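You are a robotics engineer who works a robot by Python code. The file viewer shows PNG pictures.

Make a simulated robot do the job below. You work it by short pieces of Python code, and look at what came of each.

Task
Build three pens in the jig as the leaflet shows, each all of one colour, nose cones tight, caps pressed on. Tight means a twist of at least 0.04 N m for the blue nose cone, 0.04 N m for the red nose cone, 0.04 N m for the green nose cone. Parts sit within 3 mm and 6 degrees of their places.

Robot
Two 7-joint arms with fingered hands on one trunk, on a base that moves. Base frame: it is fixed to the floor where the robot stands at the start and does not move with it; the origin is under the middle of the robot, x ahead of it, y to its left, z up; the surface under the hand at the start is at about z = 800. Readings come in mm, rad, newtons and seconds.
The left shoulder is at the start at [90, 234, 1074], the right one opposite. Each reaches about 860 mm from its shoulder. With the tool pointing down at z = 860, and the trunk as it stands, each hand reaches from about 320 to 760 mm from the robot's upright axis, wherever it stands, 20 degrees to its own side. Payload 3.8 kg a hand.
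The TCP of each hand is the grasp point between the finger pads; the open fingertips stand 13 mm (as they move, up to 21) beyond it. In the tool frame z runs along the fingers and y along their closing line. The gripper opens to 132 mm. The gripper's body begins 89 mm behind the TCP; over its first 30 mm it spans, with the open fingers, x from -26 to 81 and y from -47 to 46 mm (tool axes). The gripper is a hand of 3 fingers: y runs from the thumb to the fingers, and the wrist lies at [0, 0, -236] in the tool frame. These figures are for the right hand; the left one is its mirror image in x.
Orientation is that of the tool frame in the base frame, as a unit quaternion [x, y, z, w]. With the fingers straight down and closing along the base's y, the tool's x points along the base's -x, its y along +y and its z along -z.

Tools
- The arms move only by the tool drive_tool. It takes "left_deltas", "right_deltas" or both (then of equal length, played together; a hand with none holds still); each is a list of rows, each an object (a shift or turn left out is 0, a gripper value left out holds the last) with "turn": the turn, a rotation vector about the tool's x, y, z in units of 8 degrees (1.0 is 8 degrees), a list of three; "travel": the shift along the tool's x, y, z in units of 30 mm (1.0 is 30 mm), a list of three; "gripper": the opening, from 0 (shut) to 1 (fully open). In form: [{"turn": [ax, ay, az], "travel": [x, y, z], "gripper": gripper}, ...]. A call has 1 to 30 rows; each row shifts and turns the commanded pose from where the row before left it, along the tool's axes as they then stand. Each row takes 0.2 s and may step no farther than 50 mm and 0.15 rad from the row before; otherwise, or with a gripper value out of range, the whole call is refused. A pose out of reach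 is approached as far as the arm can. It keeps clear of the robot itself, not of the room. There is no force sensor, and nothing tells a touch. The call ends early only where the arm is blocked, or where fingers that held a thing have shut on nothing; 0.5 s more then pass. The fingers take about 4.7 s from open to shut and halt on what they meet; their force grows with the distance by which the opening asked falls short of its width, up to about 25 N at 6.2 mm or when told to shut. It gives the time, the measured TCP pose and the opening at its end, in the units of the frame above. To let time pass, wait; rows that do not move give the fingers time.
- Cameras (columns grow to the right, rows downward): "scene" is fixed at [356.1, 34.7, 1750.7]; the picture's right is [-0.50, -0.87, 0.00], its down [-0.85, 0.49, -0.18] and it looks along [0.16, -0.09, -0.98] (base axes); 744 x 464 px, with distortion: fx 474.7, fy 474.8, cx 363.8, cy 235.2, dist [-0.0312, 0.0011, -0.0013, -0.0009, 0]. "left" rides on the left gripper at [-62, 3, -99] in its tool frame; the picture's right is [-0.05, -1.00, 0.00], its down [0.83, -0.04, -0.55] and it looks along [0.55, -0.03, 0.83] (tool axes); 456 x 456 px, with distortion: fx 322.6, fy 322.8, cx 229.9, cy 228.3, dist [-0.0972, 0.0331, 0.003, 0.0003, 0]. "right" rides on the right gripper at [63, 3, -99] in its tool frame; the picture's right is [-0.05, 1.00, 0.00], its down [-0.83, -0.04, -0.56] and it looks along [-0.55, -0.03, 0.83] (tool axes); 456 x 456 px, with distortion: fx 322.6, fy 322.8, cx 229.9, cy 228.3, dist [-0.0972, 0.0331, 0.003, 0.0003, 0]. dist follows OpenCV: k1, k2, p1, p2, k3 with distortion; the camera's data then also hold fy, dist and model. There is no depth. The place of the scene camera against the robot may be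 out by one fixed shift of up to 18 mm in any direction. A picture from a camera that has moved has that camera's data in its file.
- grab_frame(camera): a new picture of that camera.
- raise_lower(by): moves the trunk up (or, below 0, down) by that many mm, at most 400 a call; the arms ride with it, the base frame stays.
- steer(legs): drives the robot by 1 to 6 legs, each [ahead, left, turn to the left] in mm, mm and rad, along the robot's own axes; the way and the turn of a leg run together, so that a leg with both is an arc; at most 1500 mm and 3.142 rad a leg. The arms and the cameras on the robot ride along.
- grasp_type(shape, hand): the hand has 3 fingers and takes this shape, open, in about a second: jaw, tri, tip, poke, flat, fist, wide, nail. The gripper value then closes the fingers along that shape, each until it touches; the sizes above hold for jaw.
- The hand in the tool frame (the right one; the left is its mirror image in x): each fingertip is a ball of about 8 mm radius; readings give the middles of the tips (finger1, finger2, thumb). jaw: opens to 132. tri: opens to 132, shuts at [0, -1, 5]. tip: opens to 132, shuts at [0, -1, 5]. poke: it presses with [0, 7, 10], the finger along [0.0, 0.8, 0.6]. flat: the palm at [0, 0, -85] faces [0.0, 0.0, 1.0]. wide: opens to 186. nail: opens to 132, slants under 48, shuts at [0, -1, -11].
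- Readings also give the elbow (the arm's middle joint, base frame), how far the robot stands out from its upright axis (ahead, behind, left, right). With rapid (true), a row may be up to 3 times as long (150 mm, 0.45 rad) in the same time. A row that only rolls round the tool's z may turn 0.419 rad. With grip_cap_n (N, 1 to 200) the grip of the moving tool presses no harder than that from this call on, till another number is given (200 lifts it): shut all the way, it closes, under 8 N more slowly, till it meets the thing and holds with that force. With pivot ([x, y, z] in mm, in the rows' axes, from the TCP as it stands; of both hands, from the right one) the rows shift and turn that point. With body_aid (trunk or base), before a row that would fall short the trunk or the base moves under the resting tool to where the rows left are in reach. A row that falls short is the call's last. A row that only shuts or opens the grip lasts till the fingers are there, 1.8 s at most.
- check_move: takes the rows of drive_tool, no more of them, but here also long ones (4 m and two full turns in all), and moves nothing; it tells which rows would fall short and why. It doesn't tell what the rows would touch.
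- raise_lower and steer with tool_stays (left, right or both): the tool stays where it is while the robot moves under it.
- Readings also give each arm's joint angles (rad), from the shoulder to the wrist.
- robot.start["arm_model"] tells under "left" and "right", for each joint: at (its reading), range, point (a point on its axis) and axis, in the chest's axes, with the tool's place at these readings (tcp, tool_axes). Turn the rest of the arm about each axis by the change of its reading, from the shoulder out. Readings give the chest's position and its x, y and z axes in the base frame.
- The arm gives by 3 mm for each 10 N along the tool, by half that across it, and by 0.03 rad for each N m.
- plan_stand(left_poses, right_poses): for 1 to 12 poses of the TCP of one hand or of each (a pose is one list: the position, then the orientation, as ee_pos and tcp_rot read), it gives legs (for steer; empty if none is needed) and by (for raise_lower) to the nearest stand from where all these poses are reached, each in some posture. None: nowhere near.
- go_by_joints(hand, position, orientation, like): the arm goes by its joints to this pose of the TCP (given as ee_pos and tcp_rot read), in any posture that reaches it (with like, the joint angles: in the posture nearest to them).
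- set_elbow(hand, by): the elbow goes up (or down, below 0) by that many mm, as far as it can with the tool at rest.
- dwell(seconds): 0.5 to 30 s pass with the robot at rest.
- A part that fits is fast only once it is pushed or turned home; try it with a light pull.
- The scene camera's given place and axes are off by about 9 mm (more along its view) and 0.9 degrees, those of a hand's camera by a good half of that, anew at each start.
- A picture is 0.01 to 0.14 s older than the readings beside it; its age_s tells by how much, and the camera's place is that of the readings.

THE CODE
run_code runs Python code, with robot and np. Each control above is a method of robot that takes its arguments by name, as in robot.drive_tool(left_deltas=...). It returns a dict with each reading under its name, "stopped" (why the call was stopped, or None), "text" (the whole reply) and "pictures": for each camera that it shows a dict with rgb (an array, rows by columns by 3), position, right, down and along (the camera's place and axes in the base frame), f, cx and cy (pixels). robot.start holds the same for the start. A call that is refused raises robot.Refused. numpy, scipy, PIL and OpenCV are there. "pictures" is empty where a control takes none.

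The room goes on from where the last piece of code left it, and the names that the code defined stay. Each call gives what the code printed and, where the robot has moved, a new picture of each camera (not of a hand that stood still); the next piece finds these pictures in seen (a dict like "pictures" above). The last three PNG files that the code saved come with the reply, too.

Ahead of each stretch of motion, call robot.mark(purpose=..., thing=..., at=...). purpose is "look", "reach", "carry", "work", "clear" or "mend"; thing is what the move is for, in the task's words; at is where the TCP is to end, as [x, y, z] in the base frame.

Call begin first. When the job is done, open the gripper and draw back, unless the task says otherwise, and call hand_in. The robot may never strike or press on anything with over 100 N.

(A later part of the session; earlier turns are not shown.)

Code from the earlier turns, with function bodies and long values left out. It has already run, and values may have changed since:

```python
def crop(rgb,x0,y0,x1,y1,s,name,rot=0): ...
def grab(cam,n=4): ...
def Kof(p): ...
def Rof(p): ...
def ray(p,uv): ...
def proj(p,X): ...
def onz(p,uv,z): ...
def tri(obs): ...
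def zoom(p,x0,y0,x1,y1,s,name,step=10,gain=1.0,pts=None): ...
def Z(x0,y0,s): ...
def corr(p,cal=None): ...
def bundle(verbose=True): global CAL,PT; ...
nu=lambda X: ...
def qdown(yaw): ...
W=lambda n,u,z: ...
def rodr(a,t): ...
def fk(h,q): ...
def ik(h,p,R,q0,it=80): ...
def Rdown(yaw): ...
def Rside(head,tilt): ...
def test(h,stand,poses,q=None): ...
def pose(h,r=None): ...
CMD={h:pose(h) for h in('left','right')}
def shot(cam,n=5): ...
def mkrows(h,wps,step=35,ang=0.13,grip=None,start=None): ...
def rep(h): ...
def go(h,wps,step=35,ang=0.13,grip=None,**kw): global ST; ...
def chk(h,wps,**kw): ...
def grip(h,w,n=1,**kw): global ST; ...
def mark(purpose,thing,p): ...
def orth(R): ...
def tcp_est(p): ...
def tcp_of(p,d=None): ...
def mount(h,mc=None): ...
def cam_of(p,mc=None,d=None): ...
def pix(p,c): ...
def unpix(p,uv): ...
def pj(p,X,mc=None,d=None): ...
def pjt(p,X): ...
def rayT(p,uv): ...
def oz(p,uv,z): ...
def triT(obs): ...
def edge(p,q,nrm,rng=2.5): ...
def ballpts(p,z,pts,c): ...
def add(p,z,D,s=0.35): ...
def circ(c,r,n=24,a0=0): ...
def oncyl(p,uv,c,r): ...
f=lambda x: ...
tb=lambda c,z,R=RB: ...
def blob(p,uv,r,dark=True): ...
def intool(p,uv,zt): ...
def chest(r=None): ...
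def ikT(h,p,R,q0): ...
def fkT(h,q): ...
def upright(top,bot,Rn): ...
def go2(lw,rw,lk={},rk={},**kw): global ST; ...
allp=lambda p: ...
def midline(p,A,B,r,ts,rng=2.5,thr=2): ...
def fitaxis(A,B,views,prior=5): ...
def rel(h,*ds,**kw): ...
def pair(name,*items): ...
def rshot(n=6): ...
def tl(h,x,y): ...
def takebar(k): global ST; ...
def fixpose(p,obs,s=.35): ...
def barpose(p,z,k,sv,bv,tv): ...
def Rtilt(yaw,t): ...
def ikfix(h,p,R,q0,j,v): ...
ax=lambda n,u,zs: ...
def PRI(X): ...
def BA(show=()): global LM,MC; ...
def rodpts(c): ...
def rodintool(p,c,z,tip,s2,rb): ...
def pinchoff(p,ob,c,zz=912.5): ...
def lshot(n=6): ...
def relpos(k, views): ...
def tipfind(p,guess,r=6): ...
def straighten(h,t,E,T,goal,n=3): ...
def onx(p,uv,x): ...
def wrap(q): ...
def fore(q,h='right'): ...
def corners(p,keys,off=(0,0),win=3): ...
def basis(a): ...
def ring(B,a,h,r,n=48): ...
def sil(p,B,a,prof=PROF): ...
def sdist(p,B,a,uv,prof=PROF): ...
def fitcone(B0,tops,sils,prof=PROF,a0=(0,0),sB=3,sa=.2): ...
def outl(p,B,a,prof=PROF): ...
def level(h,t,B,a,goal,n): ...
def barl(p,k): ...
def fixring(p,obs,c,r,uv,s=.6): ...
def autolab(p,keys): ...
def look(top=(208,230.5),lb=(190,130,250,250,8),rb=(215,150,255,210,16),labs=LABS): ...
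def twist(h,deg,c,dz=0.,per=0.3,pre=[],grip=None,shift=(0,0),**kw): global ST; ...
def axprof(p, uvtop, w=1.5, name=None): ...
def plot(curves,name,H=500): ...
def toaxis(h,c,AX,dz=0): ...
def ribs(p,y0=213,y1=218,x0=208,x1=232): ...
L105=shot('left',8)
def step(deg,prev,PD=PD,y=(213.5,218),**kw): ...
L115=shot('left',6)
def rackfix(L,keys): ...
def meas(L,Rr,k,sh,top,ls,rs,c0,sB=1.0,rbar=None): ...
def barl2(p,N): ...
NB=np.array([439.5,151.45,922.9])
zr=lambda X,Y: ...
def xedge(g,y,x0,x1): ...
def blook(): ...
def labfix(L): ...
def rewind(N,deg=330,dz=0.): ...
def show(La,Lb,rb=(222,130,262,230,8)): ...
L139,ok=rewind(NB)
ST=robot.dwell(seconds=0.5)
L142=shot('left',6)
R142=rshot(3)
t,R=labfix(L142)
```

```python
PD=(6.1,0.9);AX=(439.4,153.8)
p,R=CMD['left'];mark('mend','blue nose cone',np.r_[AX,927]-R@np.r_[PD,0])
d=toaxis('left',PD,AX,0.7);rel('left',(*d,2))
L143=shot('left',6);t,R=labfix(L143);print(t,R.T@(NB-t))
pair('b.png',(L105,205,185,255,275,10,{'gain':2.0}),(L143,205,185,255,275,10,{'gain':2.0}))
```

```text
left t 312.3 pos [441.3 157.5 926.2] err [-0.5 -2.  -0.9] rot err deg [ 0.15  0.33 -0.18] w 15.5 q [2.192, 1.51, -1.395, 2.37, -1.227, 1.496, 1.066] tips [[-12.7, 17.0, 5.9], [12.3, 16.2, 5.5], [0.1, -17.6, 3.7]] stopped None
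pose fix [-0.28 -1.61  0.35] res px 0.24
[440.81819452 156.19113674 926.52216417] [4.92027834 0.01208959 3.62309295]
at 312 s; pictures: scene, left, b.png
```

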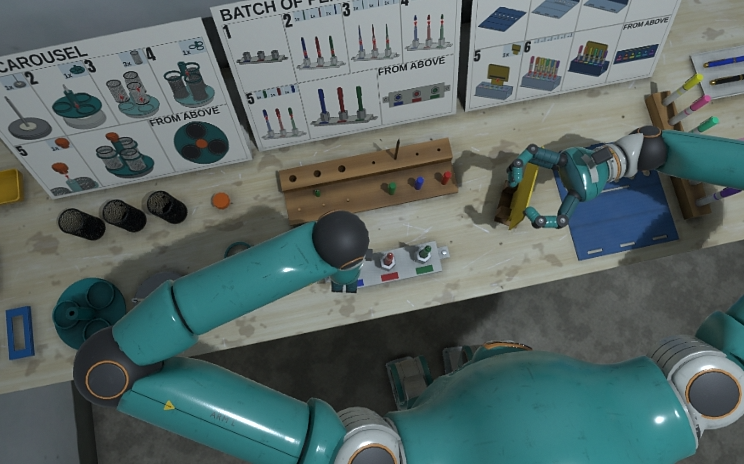

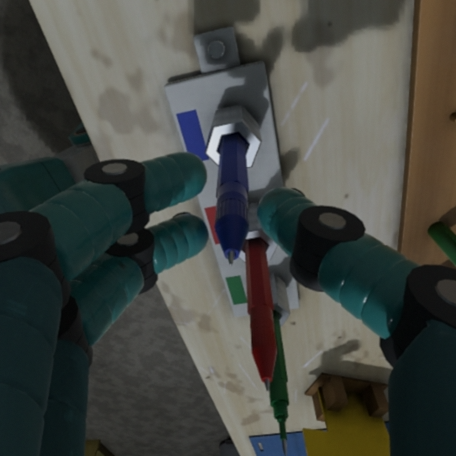

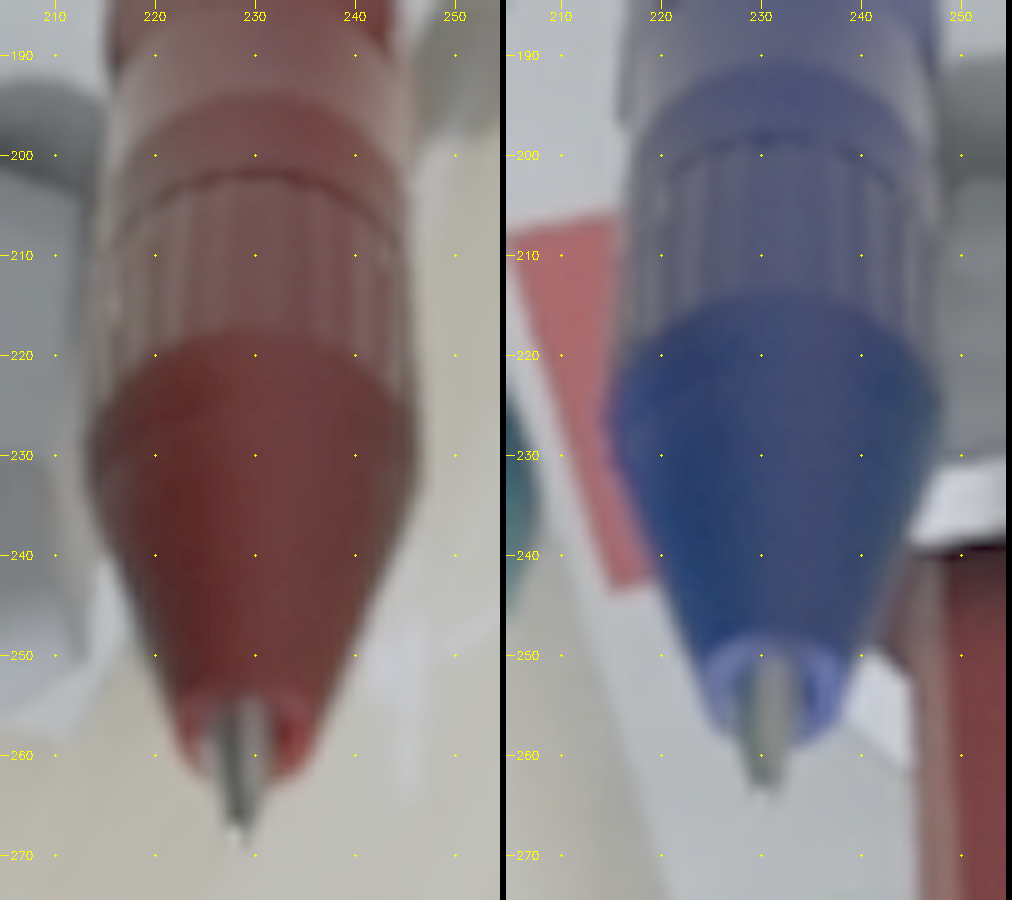

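```python
rel('left',(0.9,0.9,-0.3,1))
L144=shot('left',6);t,R=labfix(L144);c=R.T@(NB-t);print(t,c)
if abs(c[0]-5.8-.5*c[1])<0.8 and abs(c[1]-.9)<1.1:
    grip('left',0,1,grip_cap_n=12)
L145=shot('left',6)
pair('b.png',(L105,205,185,255,275,8,{'gain':2.0}),(L144,205,185,255,275,8,{'gain':2.0}),(L145,205,185,255,275,8,{'gain':2.0}))
```

```text
left t 312.7 pos [442.7 159.5 925.1] err [-0.  -0.8 -1.7] rot err deg [ 0.15  0.33 -0.18] w 15.5 q [2.19, 1.511, -1.395, 2.365, -1.227, 1.497, 1.061] tips [[-12.7, 17.0, 5.9], [12.3, 16.2, 5.5], [0.1, -17.6, 3.7]] stopped None
pose fix [-0.9  -1.95  0.49] res px 0.33
[441.52888067 157.47134888 926.38638098] [6.34400436 0.35619809 3.48634235]
left t 314.2 pos [442.6 159.5 924.9] err [-0.1 -0.9 -1.9] rot err deg [ 0.15  0.33 -0.18] w 2.8 q [2.19, 1.51, -1.396, 2.365, -1.227, 1.497, 1.061] tips [[-12.2, 0.8, 2.3], [11.9, 11.1, 5.7], [-0.6, -9.3, 2.9]] stopped None
at 314 s; pictures: scene, left, b.png
```

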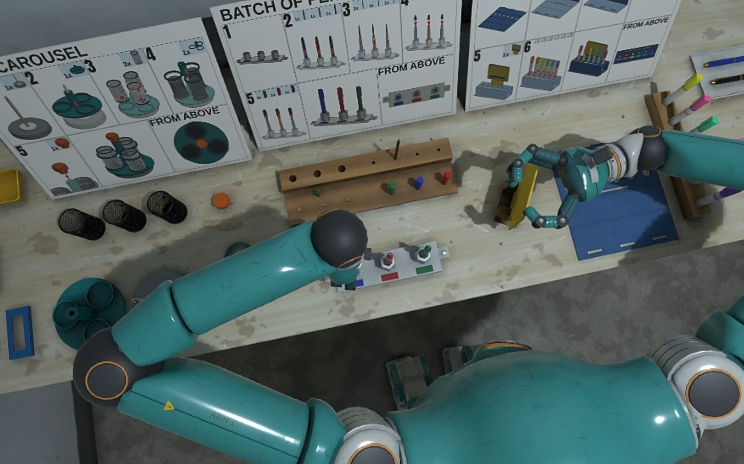

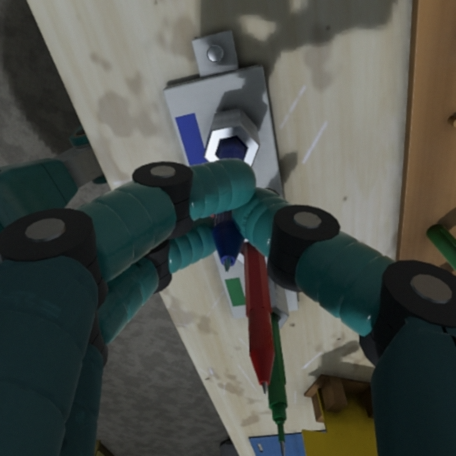

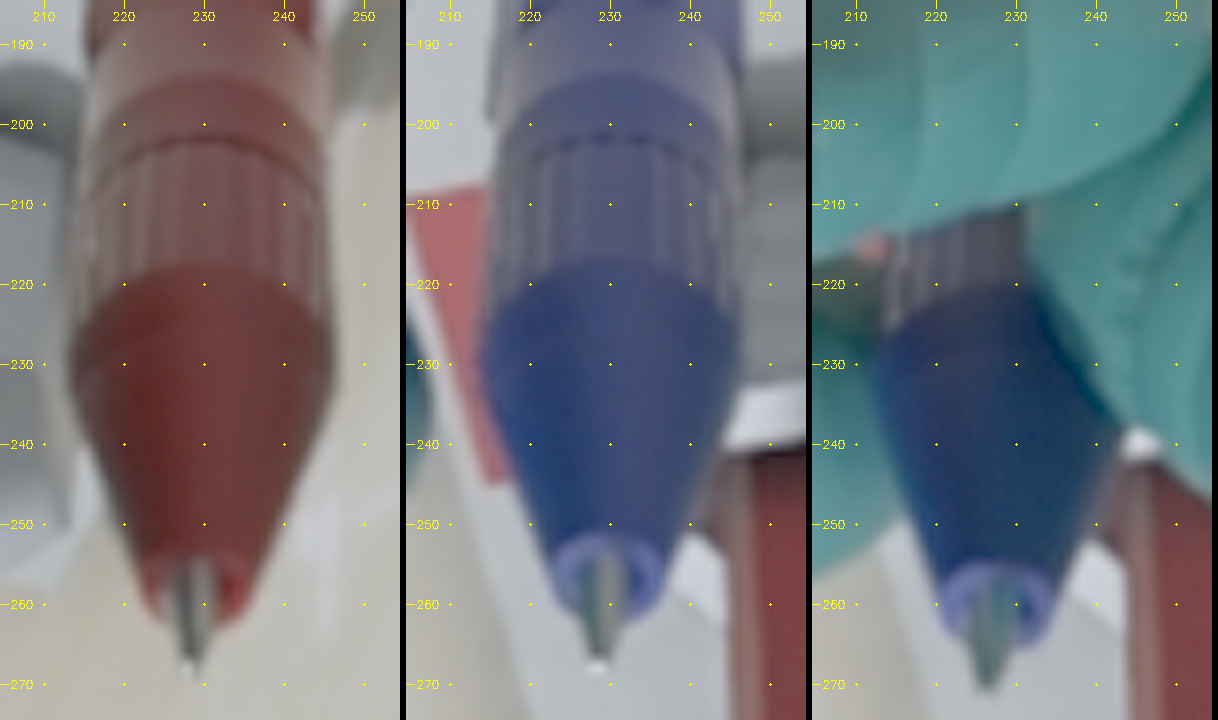

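```python
PD=(6.4,1.0)
def step(deg,prev,y=(214,219),rb=(222,130,262,230,8),**kw):
    twist('left',deg,PD,per=0.2,**kw)
    if ST['left_fingertips'][1][1]<7: print('SLIPPED OFF')
    L=shot('left',6);Rr=rshot(3)
    plot([ribs(p,*y,213,230) for p in (prev,L)],'a.png',300)
    pair('b.png',(prev,200,195,250,275,10,{'gain':2.0}),(L,200,195,250,275,10,{'gain':2.0}),(Rr,*rb,{'gain':1.6}));return L
L146=step(27,L145)
```

```text
left t 315.3 pos [445.2 156.7 924.8] err [ 0.  -1.9 -2. ] rot err deg [ 0.22  0.28 -0.16] w 1.8 q [2.143, 1.494, -1.342, 2.354, -1.236, 1.52, 0.6] tips [[-12.2, 0.8, 2.3], [12.1, 11.4, 4.9], [-1.1, -9.6, 4.3]] stopped None
yaw 48.0 axis cmd [440.1 154.4 926.8]
at 315 s; pictures: scene, left, a.png, b.png
```

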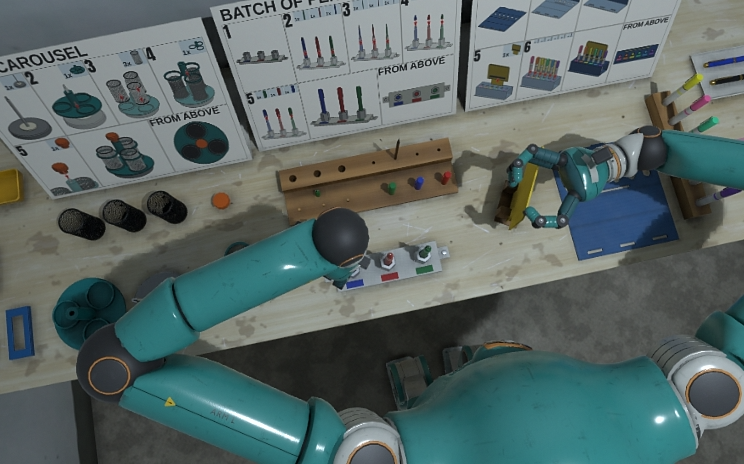

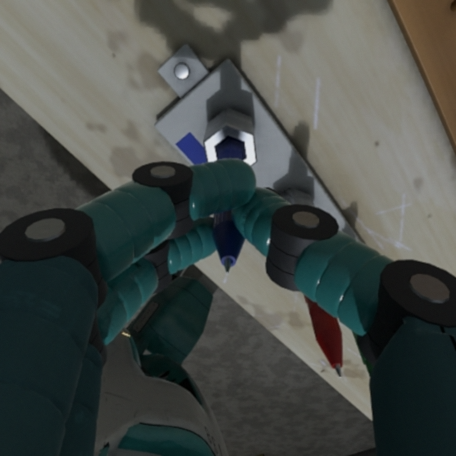

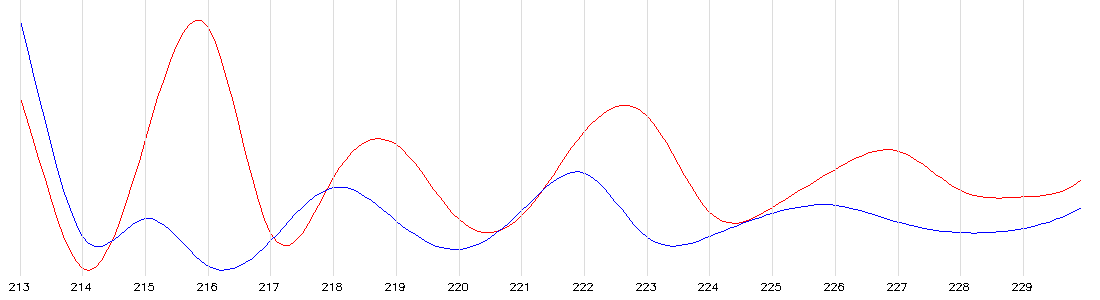

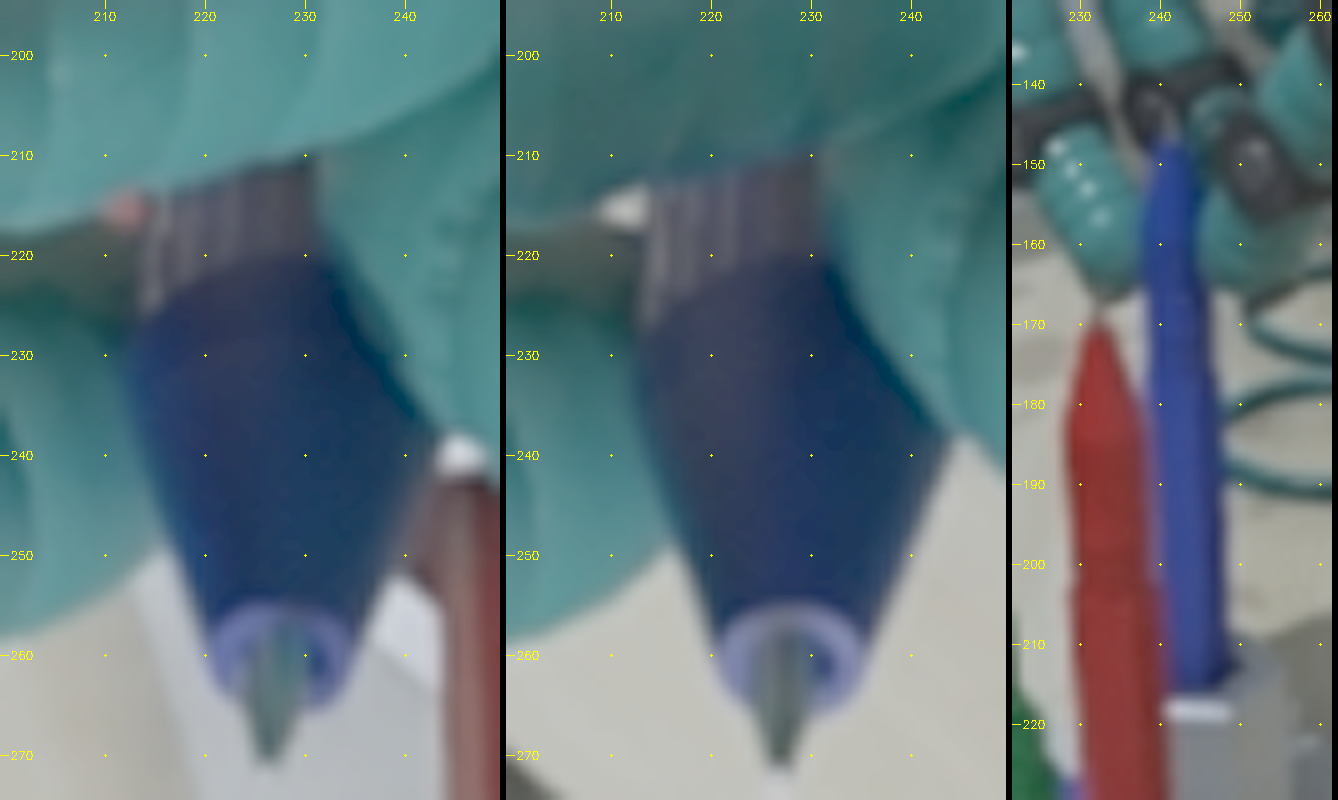

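```python
L147=step(9,L146)
```

```text
left t 315.8 pos [445.7 156.4 924.7] err [-0.1 -1.3 -2.1] rot err deg [-0.    0.   -0.08] w 1.8 q [2.126, 1.497, -1.321, 2.358, -1.241, 1.518, 0.447] tips [[-12.2, 0.8, 2.3], [12.1, 11.4, 4.9], [-1.1, -9.6, 4.3]] stopped None
yaw 39.0 axis cmd [440.1 154.4 926.8]
at 316 s; pictures: scene, left, a.png, b.png
```

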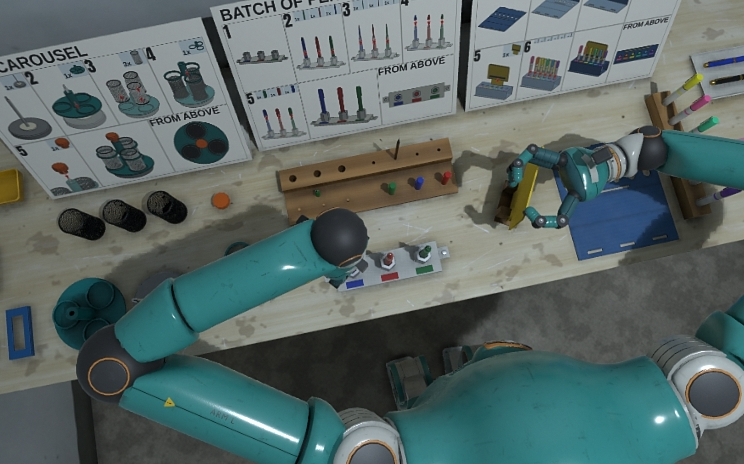

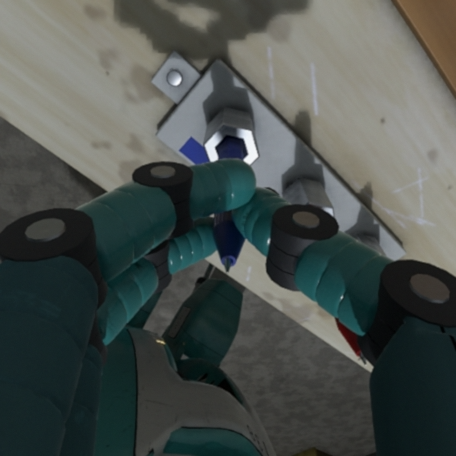

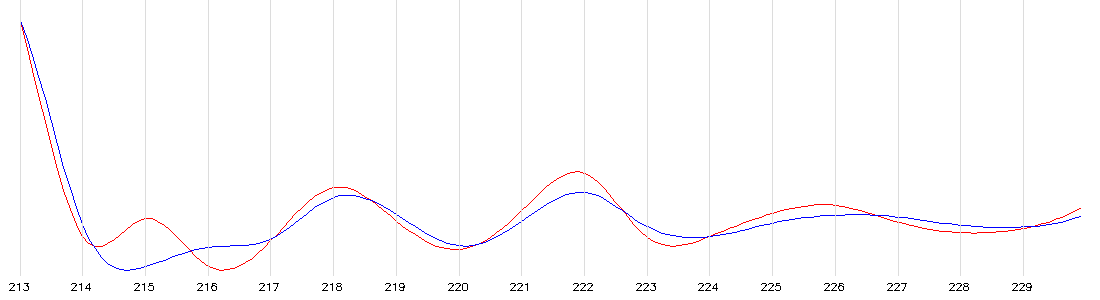

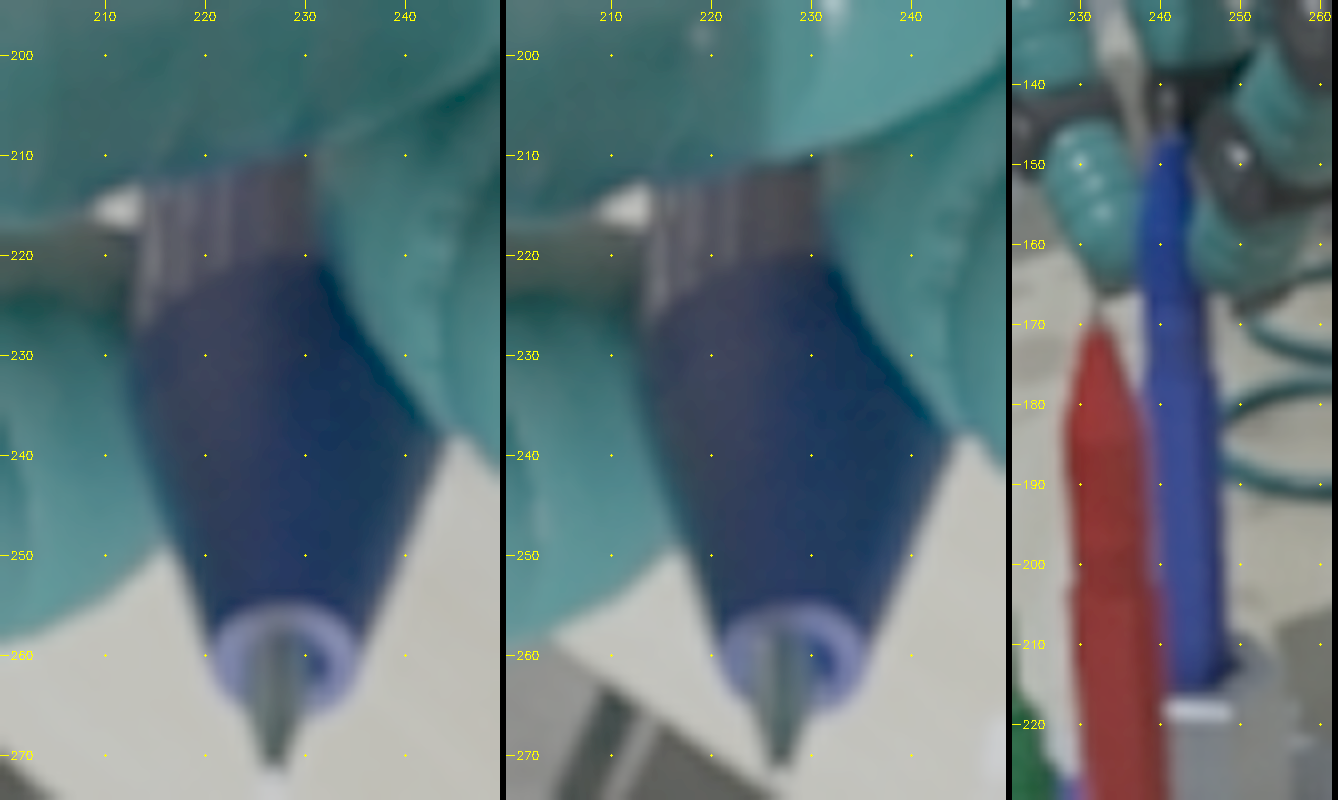

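```python
L148=step(44,L147)
```

```text
left t 317.0 pos [447.7 151.1 925.9] err [ 1.3 -1.8 -0.9] rot err deg [-0.    0.   -0.13] w 3.3 q [2.094, 1.473, -1.279, 2.349, -1.244, 1.538, -0.304] tips [[-12.4, 1.9, 2.1], [11.6, 10.2, 5.3], [0.1, -8.8, 3.2]] stopped None
yaw -5.0 axis cmd [440.1 154.4 926.8]
at 317 s; pictures: scene, left, a.png, b.png
```

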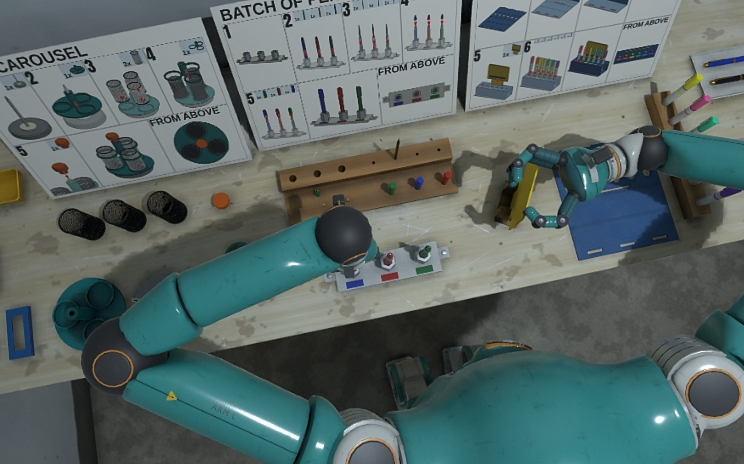

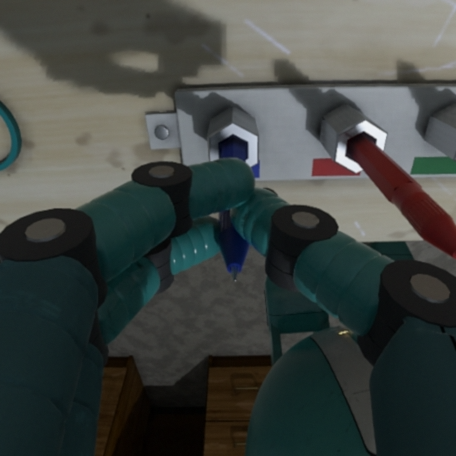

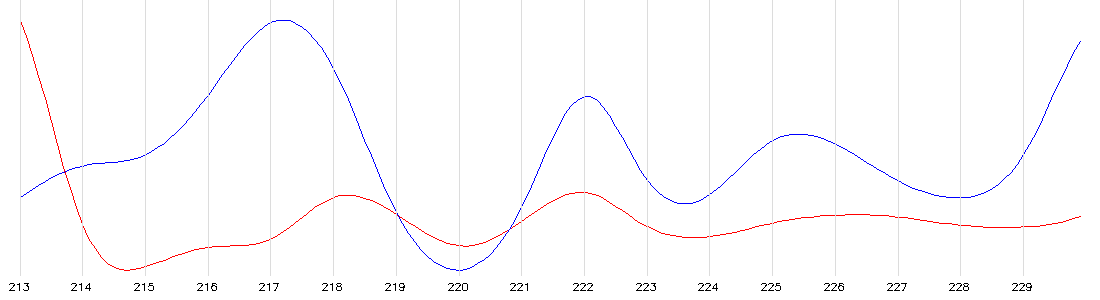

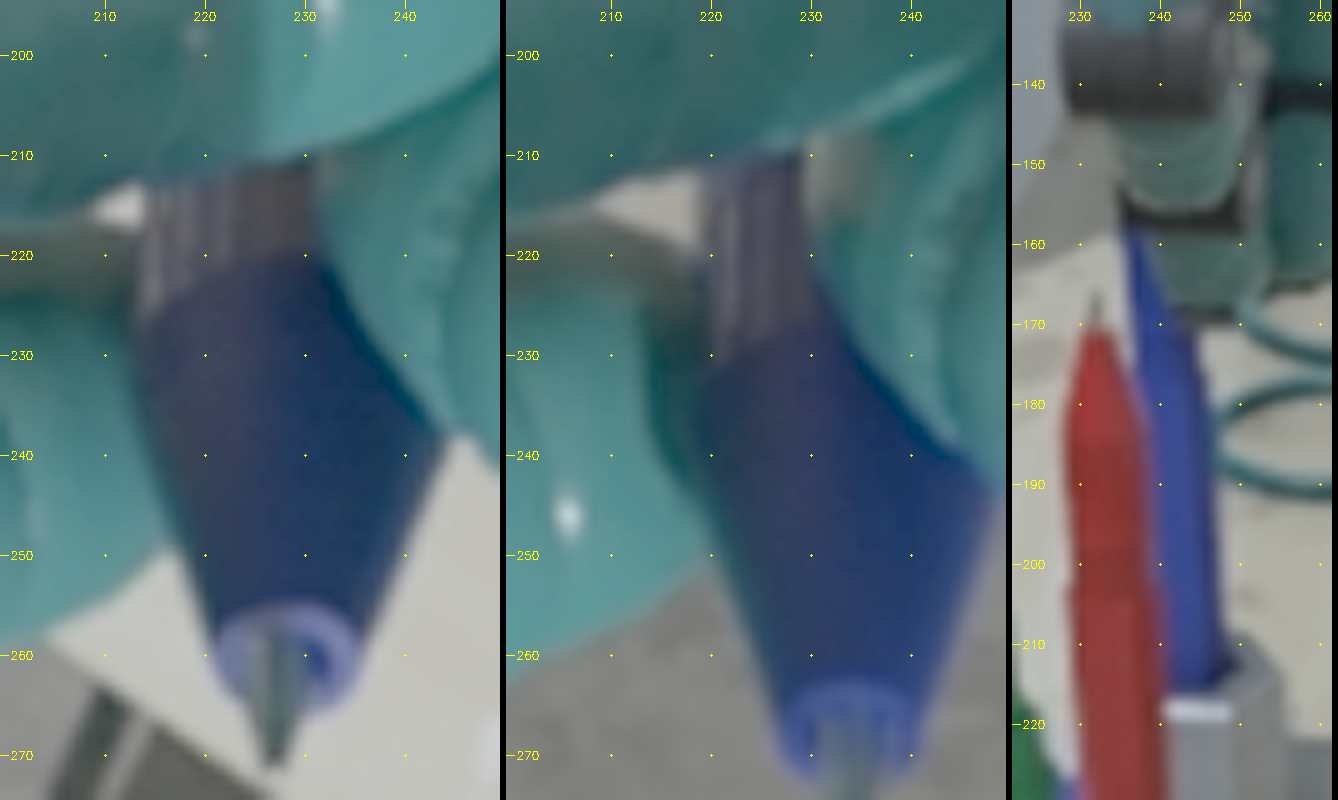

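```python
def step(deg,prev,y=(214,219),rb=(222,130,262,230,8),per=0.2,**kw):
    twist('left',deg,PD,per=per,**kw)
    if ST['left_fingertips'][1][1]<7: print('SLIPPED OFF')
    L=shot('left',6);Rr=rshot(3)
    plot([ribs(p,*y,213,230) for p in (prev,L)],'a.png',300)
    pair('b.png',(prev,200,195,250,275,10,{'gain':2.0}),(L,200,195,250,275,10,{'gain':2.0}),(Rr,*rb,{'gain':1.6}));return L
PD=(7.6,0.0)
L149=step(16,L148,per=0.145,shift=(-2.0,-1.2))
```

```text
left t 318.0 pos [445.6 147.7 926.5] err [ 1.6 -1.9 -0.3] rot err deg [ 0.11 -0.   -0.11] w 1.5 q [2.101, 1.463, -1.279, 2.354, -1.241, 1.539, -0.569] tips [[-11.4, 2.3, 3.6], [12.1, 9.6, 5.3], [-0.2, -8.3, 3.0]] stopped None
yaw -21.0 axis cmd [436.8 152.3 926.8]
at 318 s; pictures: scene, right, left, a.png, b.png
```

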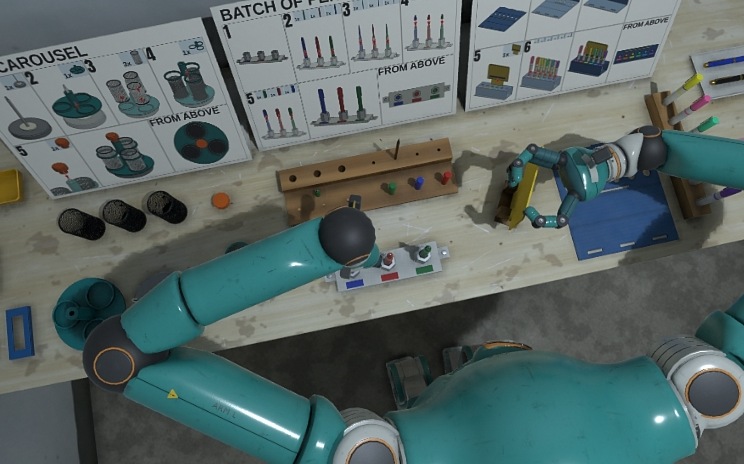

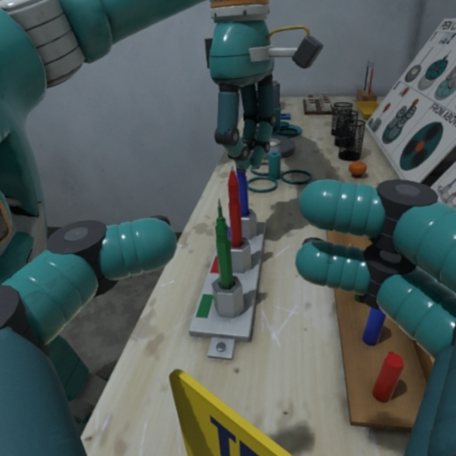

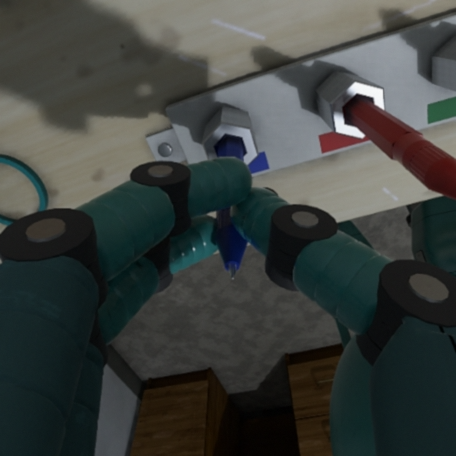

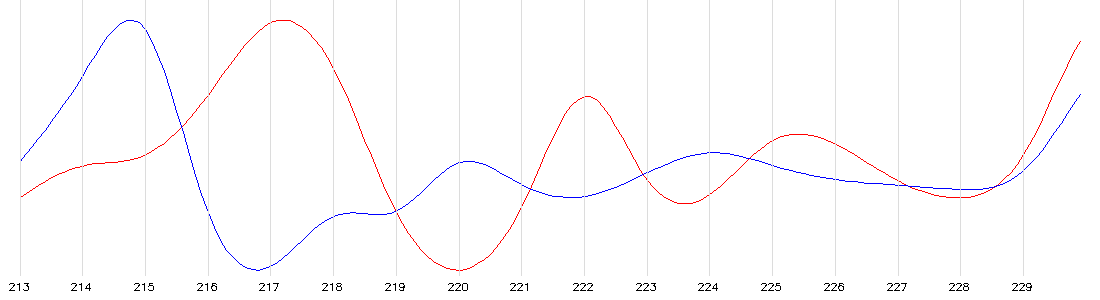

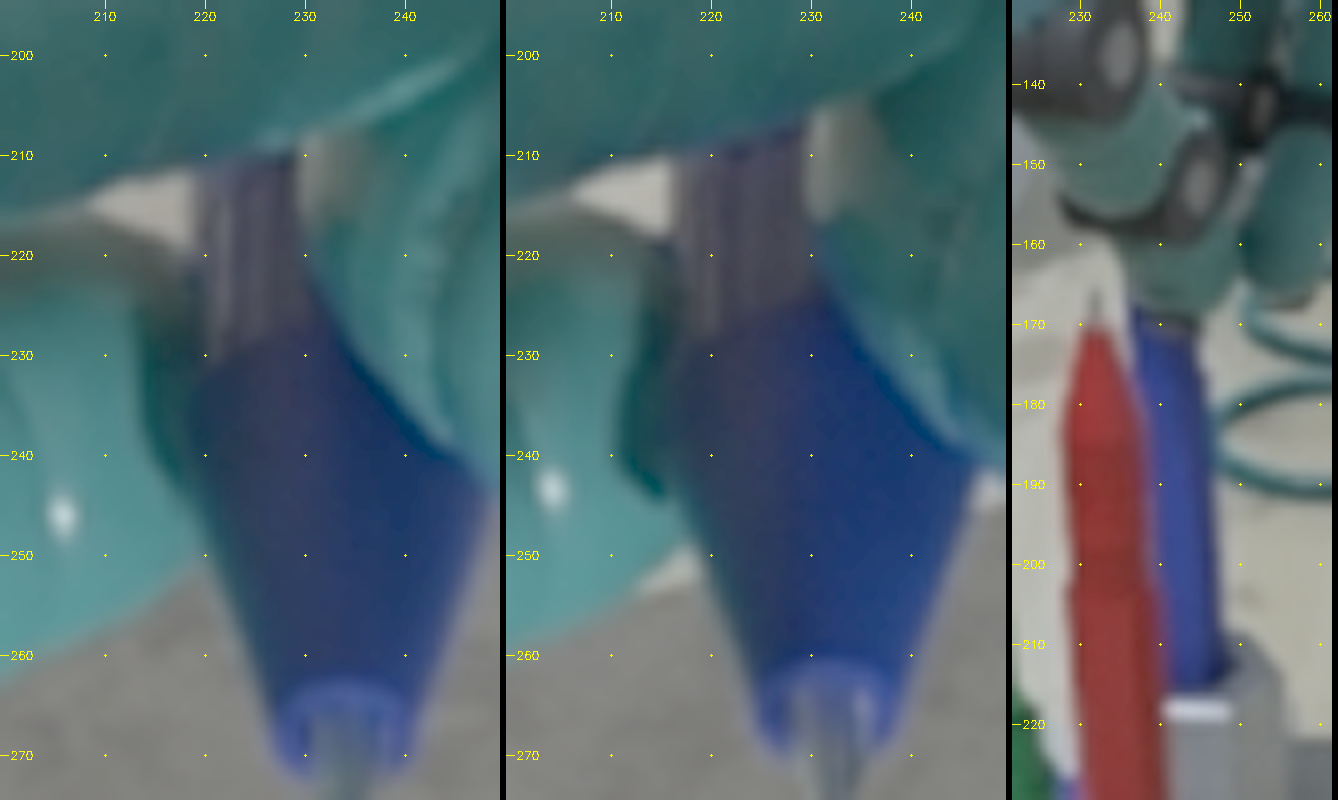

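```python
L150=step(8.2,L149,per=0.145,shift=(-0.8,-0.3),y=(214,222))
```

```text
left t 318.6 pos [446.  145.9 925.5] err [ 3.3 -2.5 -1.3] rot err deg [ 0.2  -0.36 -0.08] w 0.0 q [2.089, 1.454, -1.262, 2.358, -1.25, 1.545, -0.7] tips [[-11.4, 2.3, 3.6], [12.3, 11.3, 5.8], [-0.3, -5.5, 2.6]] stopped None
yaw -29.2 axis cmd [436.  152.  926.8]
at 319 s; pictures: scene, left, a.png, b.png
```

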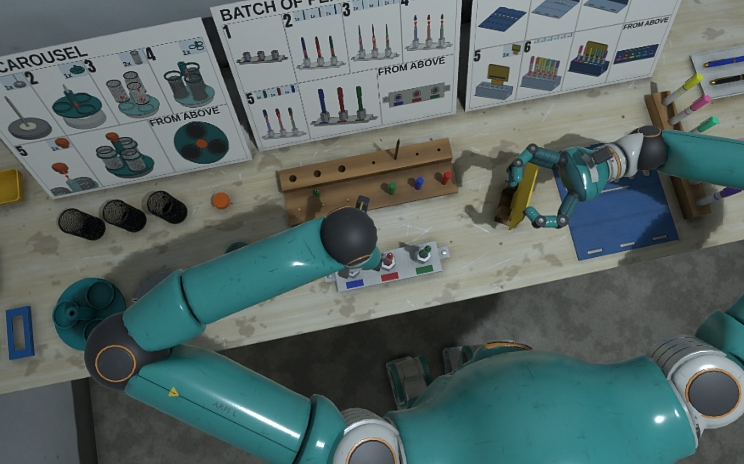

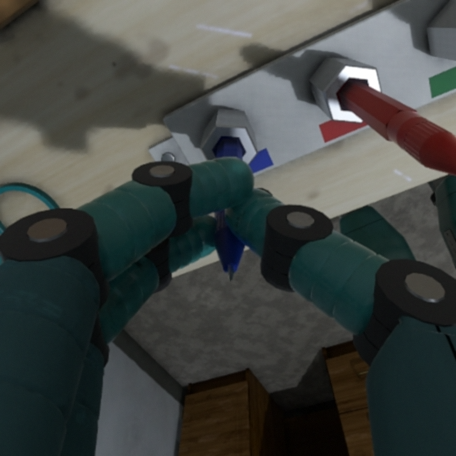

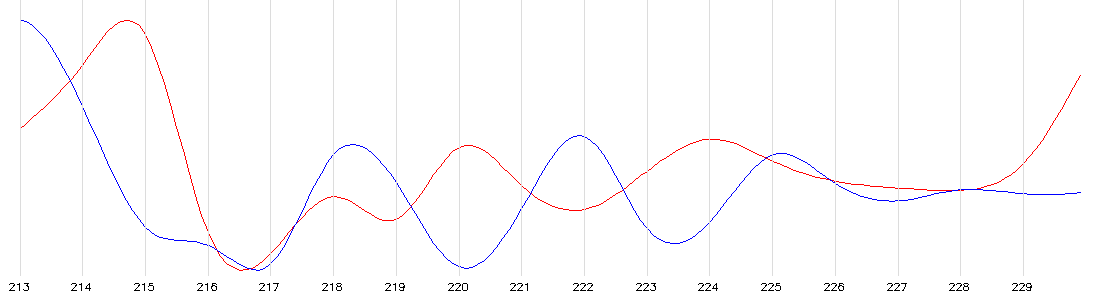

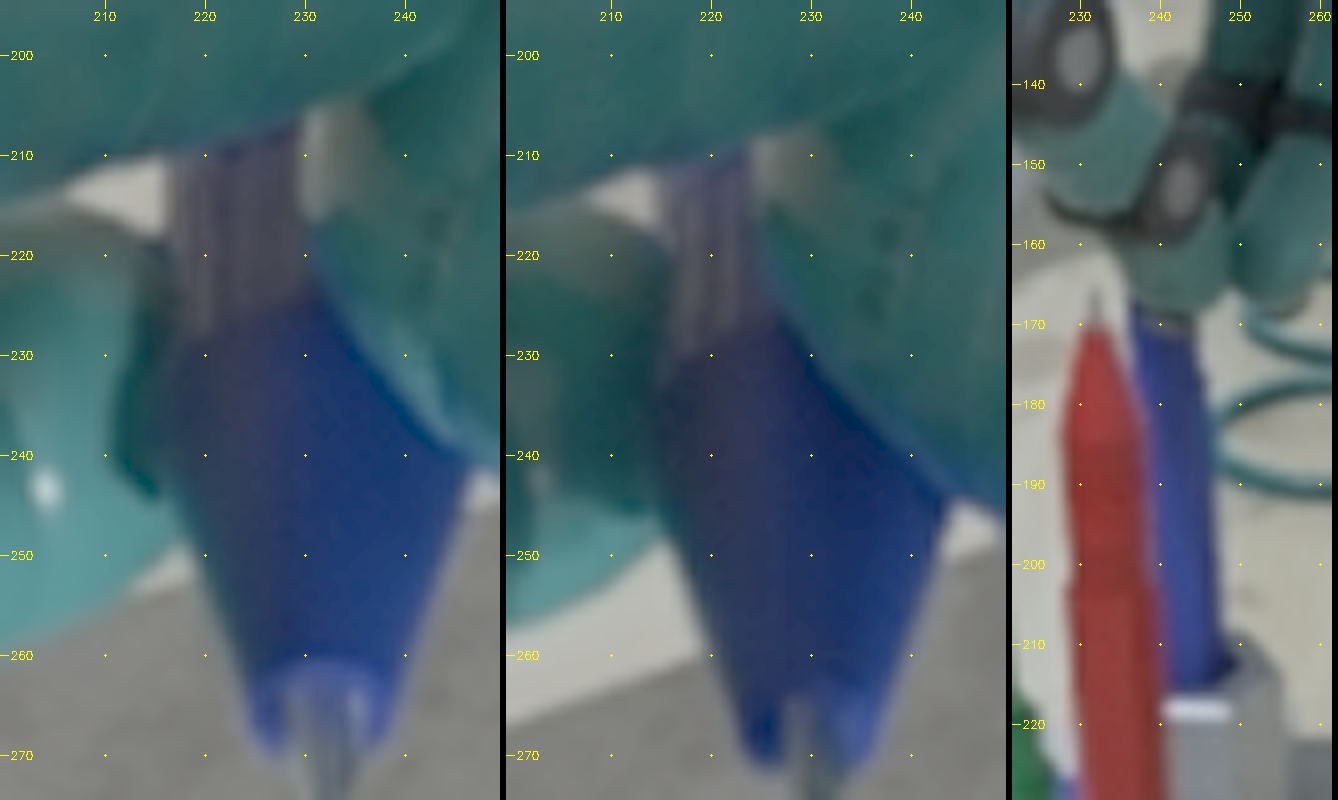

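```python
grip('left',16,1)
PD=(6.0,1.0);AX=(439.0,153.8)
d=toaxis('left',PD,AX,0.3);rel('left',(*d,1))
L151=shot('left',8);R151=rshot(3)
pair('b.png',(L115,205,185,255,275,8,{'gain':2.0}),(L144,205,185,255,275,8,{'gain':2.0}),(L151,205,185,255,275,8,{'gain':2.0}),(R151,222,130,262,230,7,{'gain':1.6}))
```

```text
left t 319.6 pos [443.5 146.4 924.2] err [ 0.8 -2.  -2.6] rot err deg [ 0.09 -0.24 -0.19] w 16.0 q [2.089, 1.457, -1.262, 2.363, -1.244, 1.543, -0.698] tips [[-12.5, 15.9, 4.7], [11.2, 16.1, 5.1], [0.5, -18.9, 3.6]] stopped None
left t 320.3 pos [445.7 149.  924.4] err [ 1.9 -1.  -2.7] rot err deg [ 0.22 -0.13 -0.19] w 16.0 q [2.087, 1.461, -1.262, 2.358, -1.246, 1.545, -0.705] tips [[-12.5, 15.9, 4.7], [11.2, 16.1, 5.1], [0.0, -16.7, 4.2]] stopped None
at 320 s; pictures: scene, left, b.png
```

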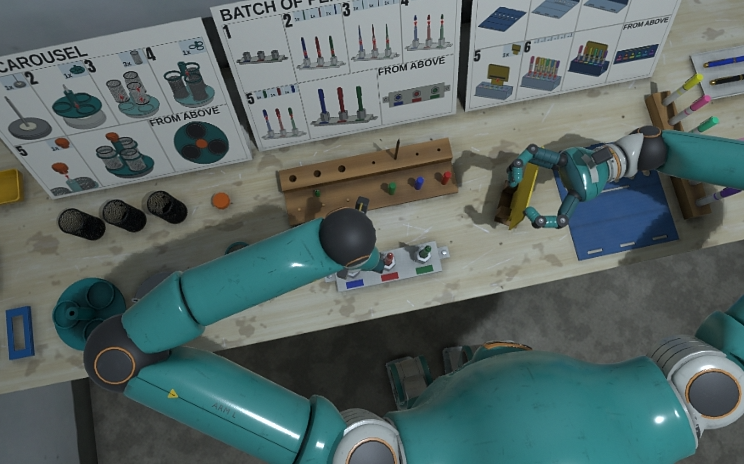

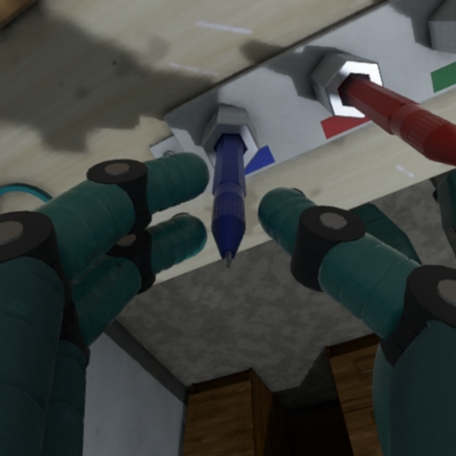

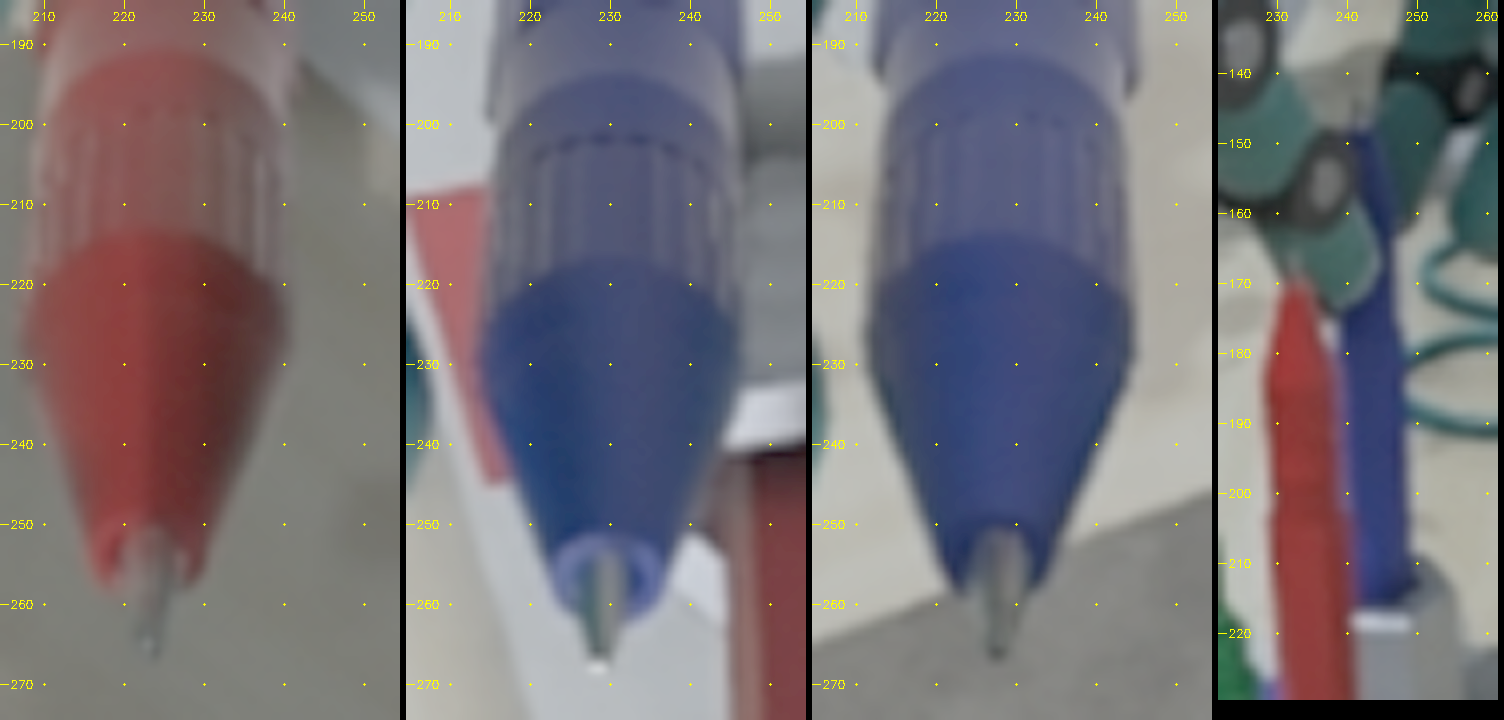

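```python
mark('work','blue nose cone',CMD['left'][0])
grip('left',0,1,grip_cap_n=14)
L152=shot('left',6)
PD=(5.8,1.2)
L153=step(10,L152,y=(213,217))
```

```text
left t 321.6 pos [442.9 146.1 923.8] err [-0.9 -3.9 -3.3] rot err deg [ 0.09 -0.24 -0.29] w 3.3 q [2.087, 1.459, -1.262, 2.361, -1.246, 1.543, -0.703] tips [[-11.8, 1.0, 1.4], [11.8, 11.0, 5.2], [0.7, -8.1, 3.7]] stopped None
left t 322.3 pos [444.1 147.1 926.4] err [ 1.1 -2.2 -0.7] rot err deg [ 0.44  0.5  -0.34] w 3.4 q [2.07, 1.45, -1.241, 2.354, -1.243, 1.559, -0.874] tips [[-11.4, -0.4, 2.1], [11.8, 11.0, 5.2], [0.7, -8.1, 3.7]] stopped None
yaw -39.2 axis cmd [439.3 153.9 927.1]
at 322 s; pictures: scene, left, a.png, b.png
```

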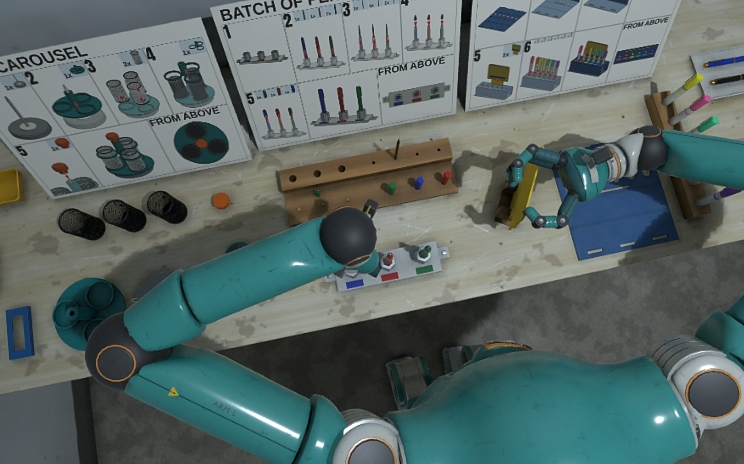

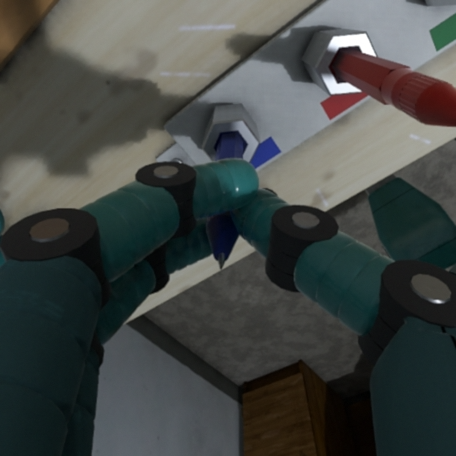

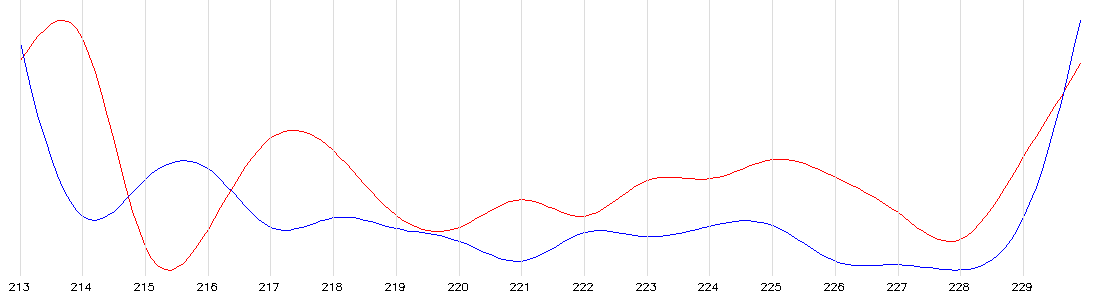

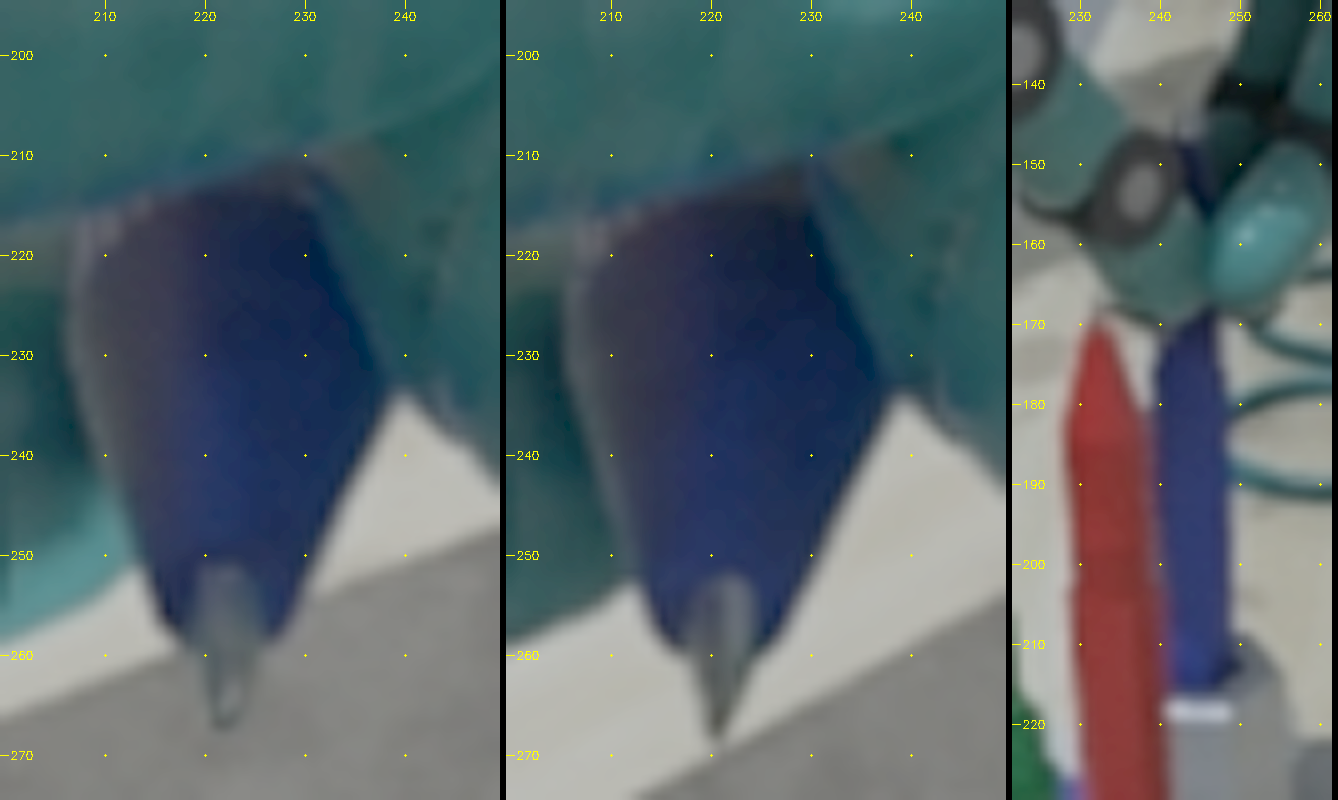

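```python
PD=(5.6,1.8)
L154=step(8.2,L153,y=(213,217),per=0.145,shift=(1.1,-0.2))
```

```text
left t 322.8 pos [444.  146.5 926.7] err [ 0.6 -2.1 -0.4] rot err deg [ 0.03  0.11 -0.16] w 3.1 q [2.054, 1.452, -1.222, 2.358, -1.246, 1.559, -1.014] tips [[-11.4, -0.4, 2.1], [11.8, 11.0, 5.2], [0.7, -8.1, 3.7]] stopped None
yaw -47.4 axis cmd [440.9 154.  927.1]
at 323 s; pictures: scene, left, a.png, b.png
```

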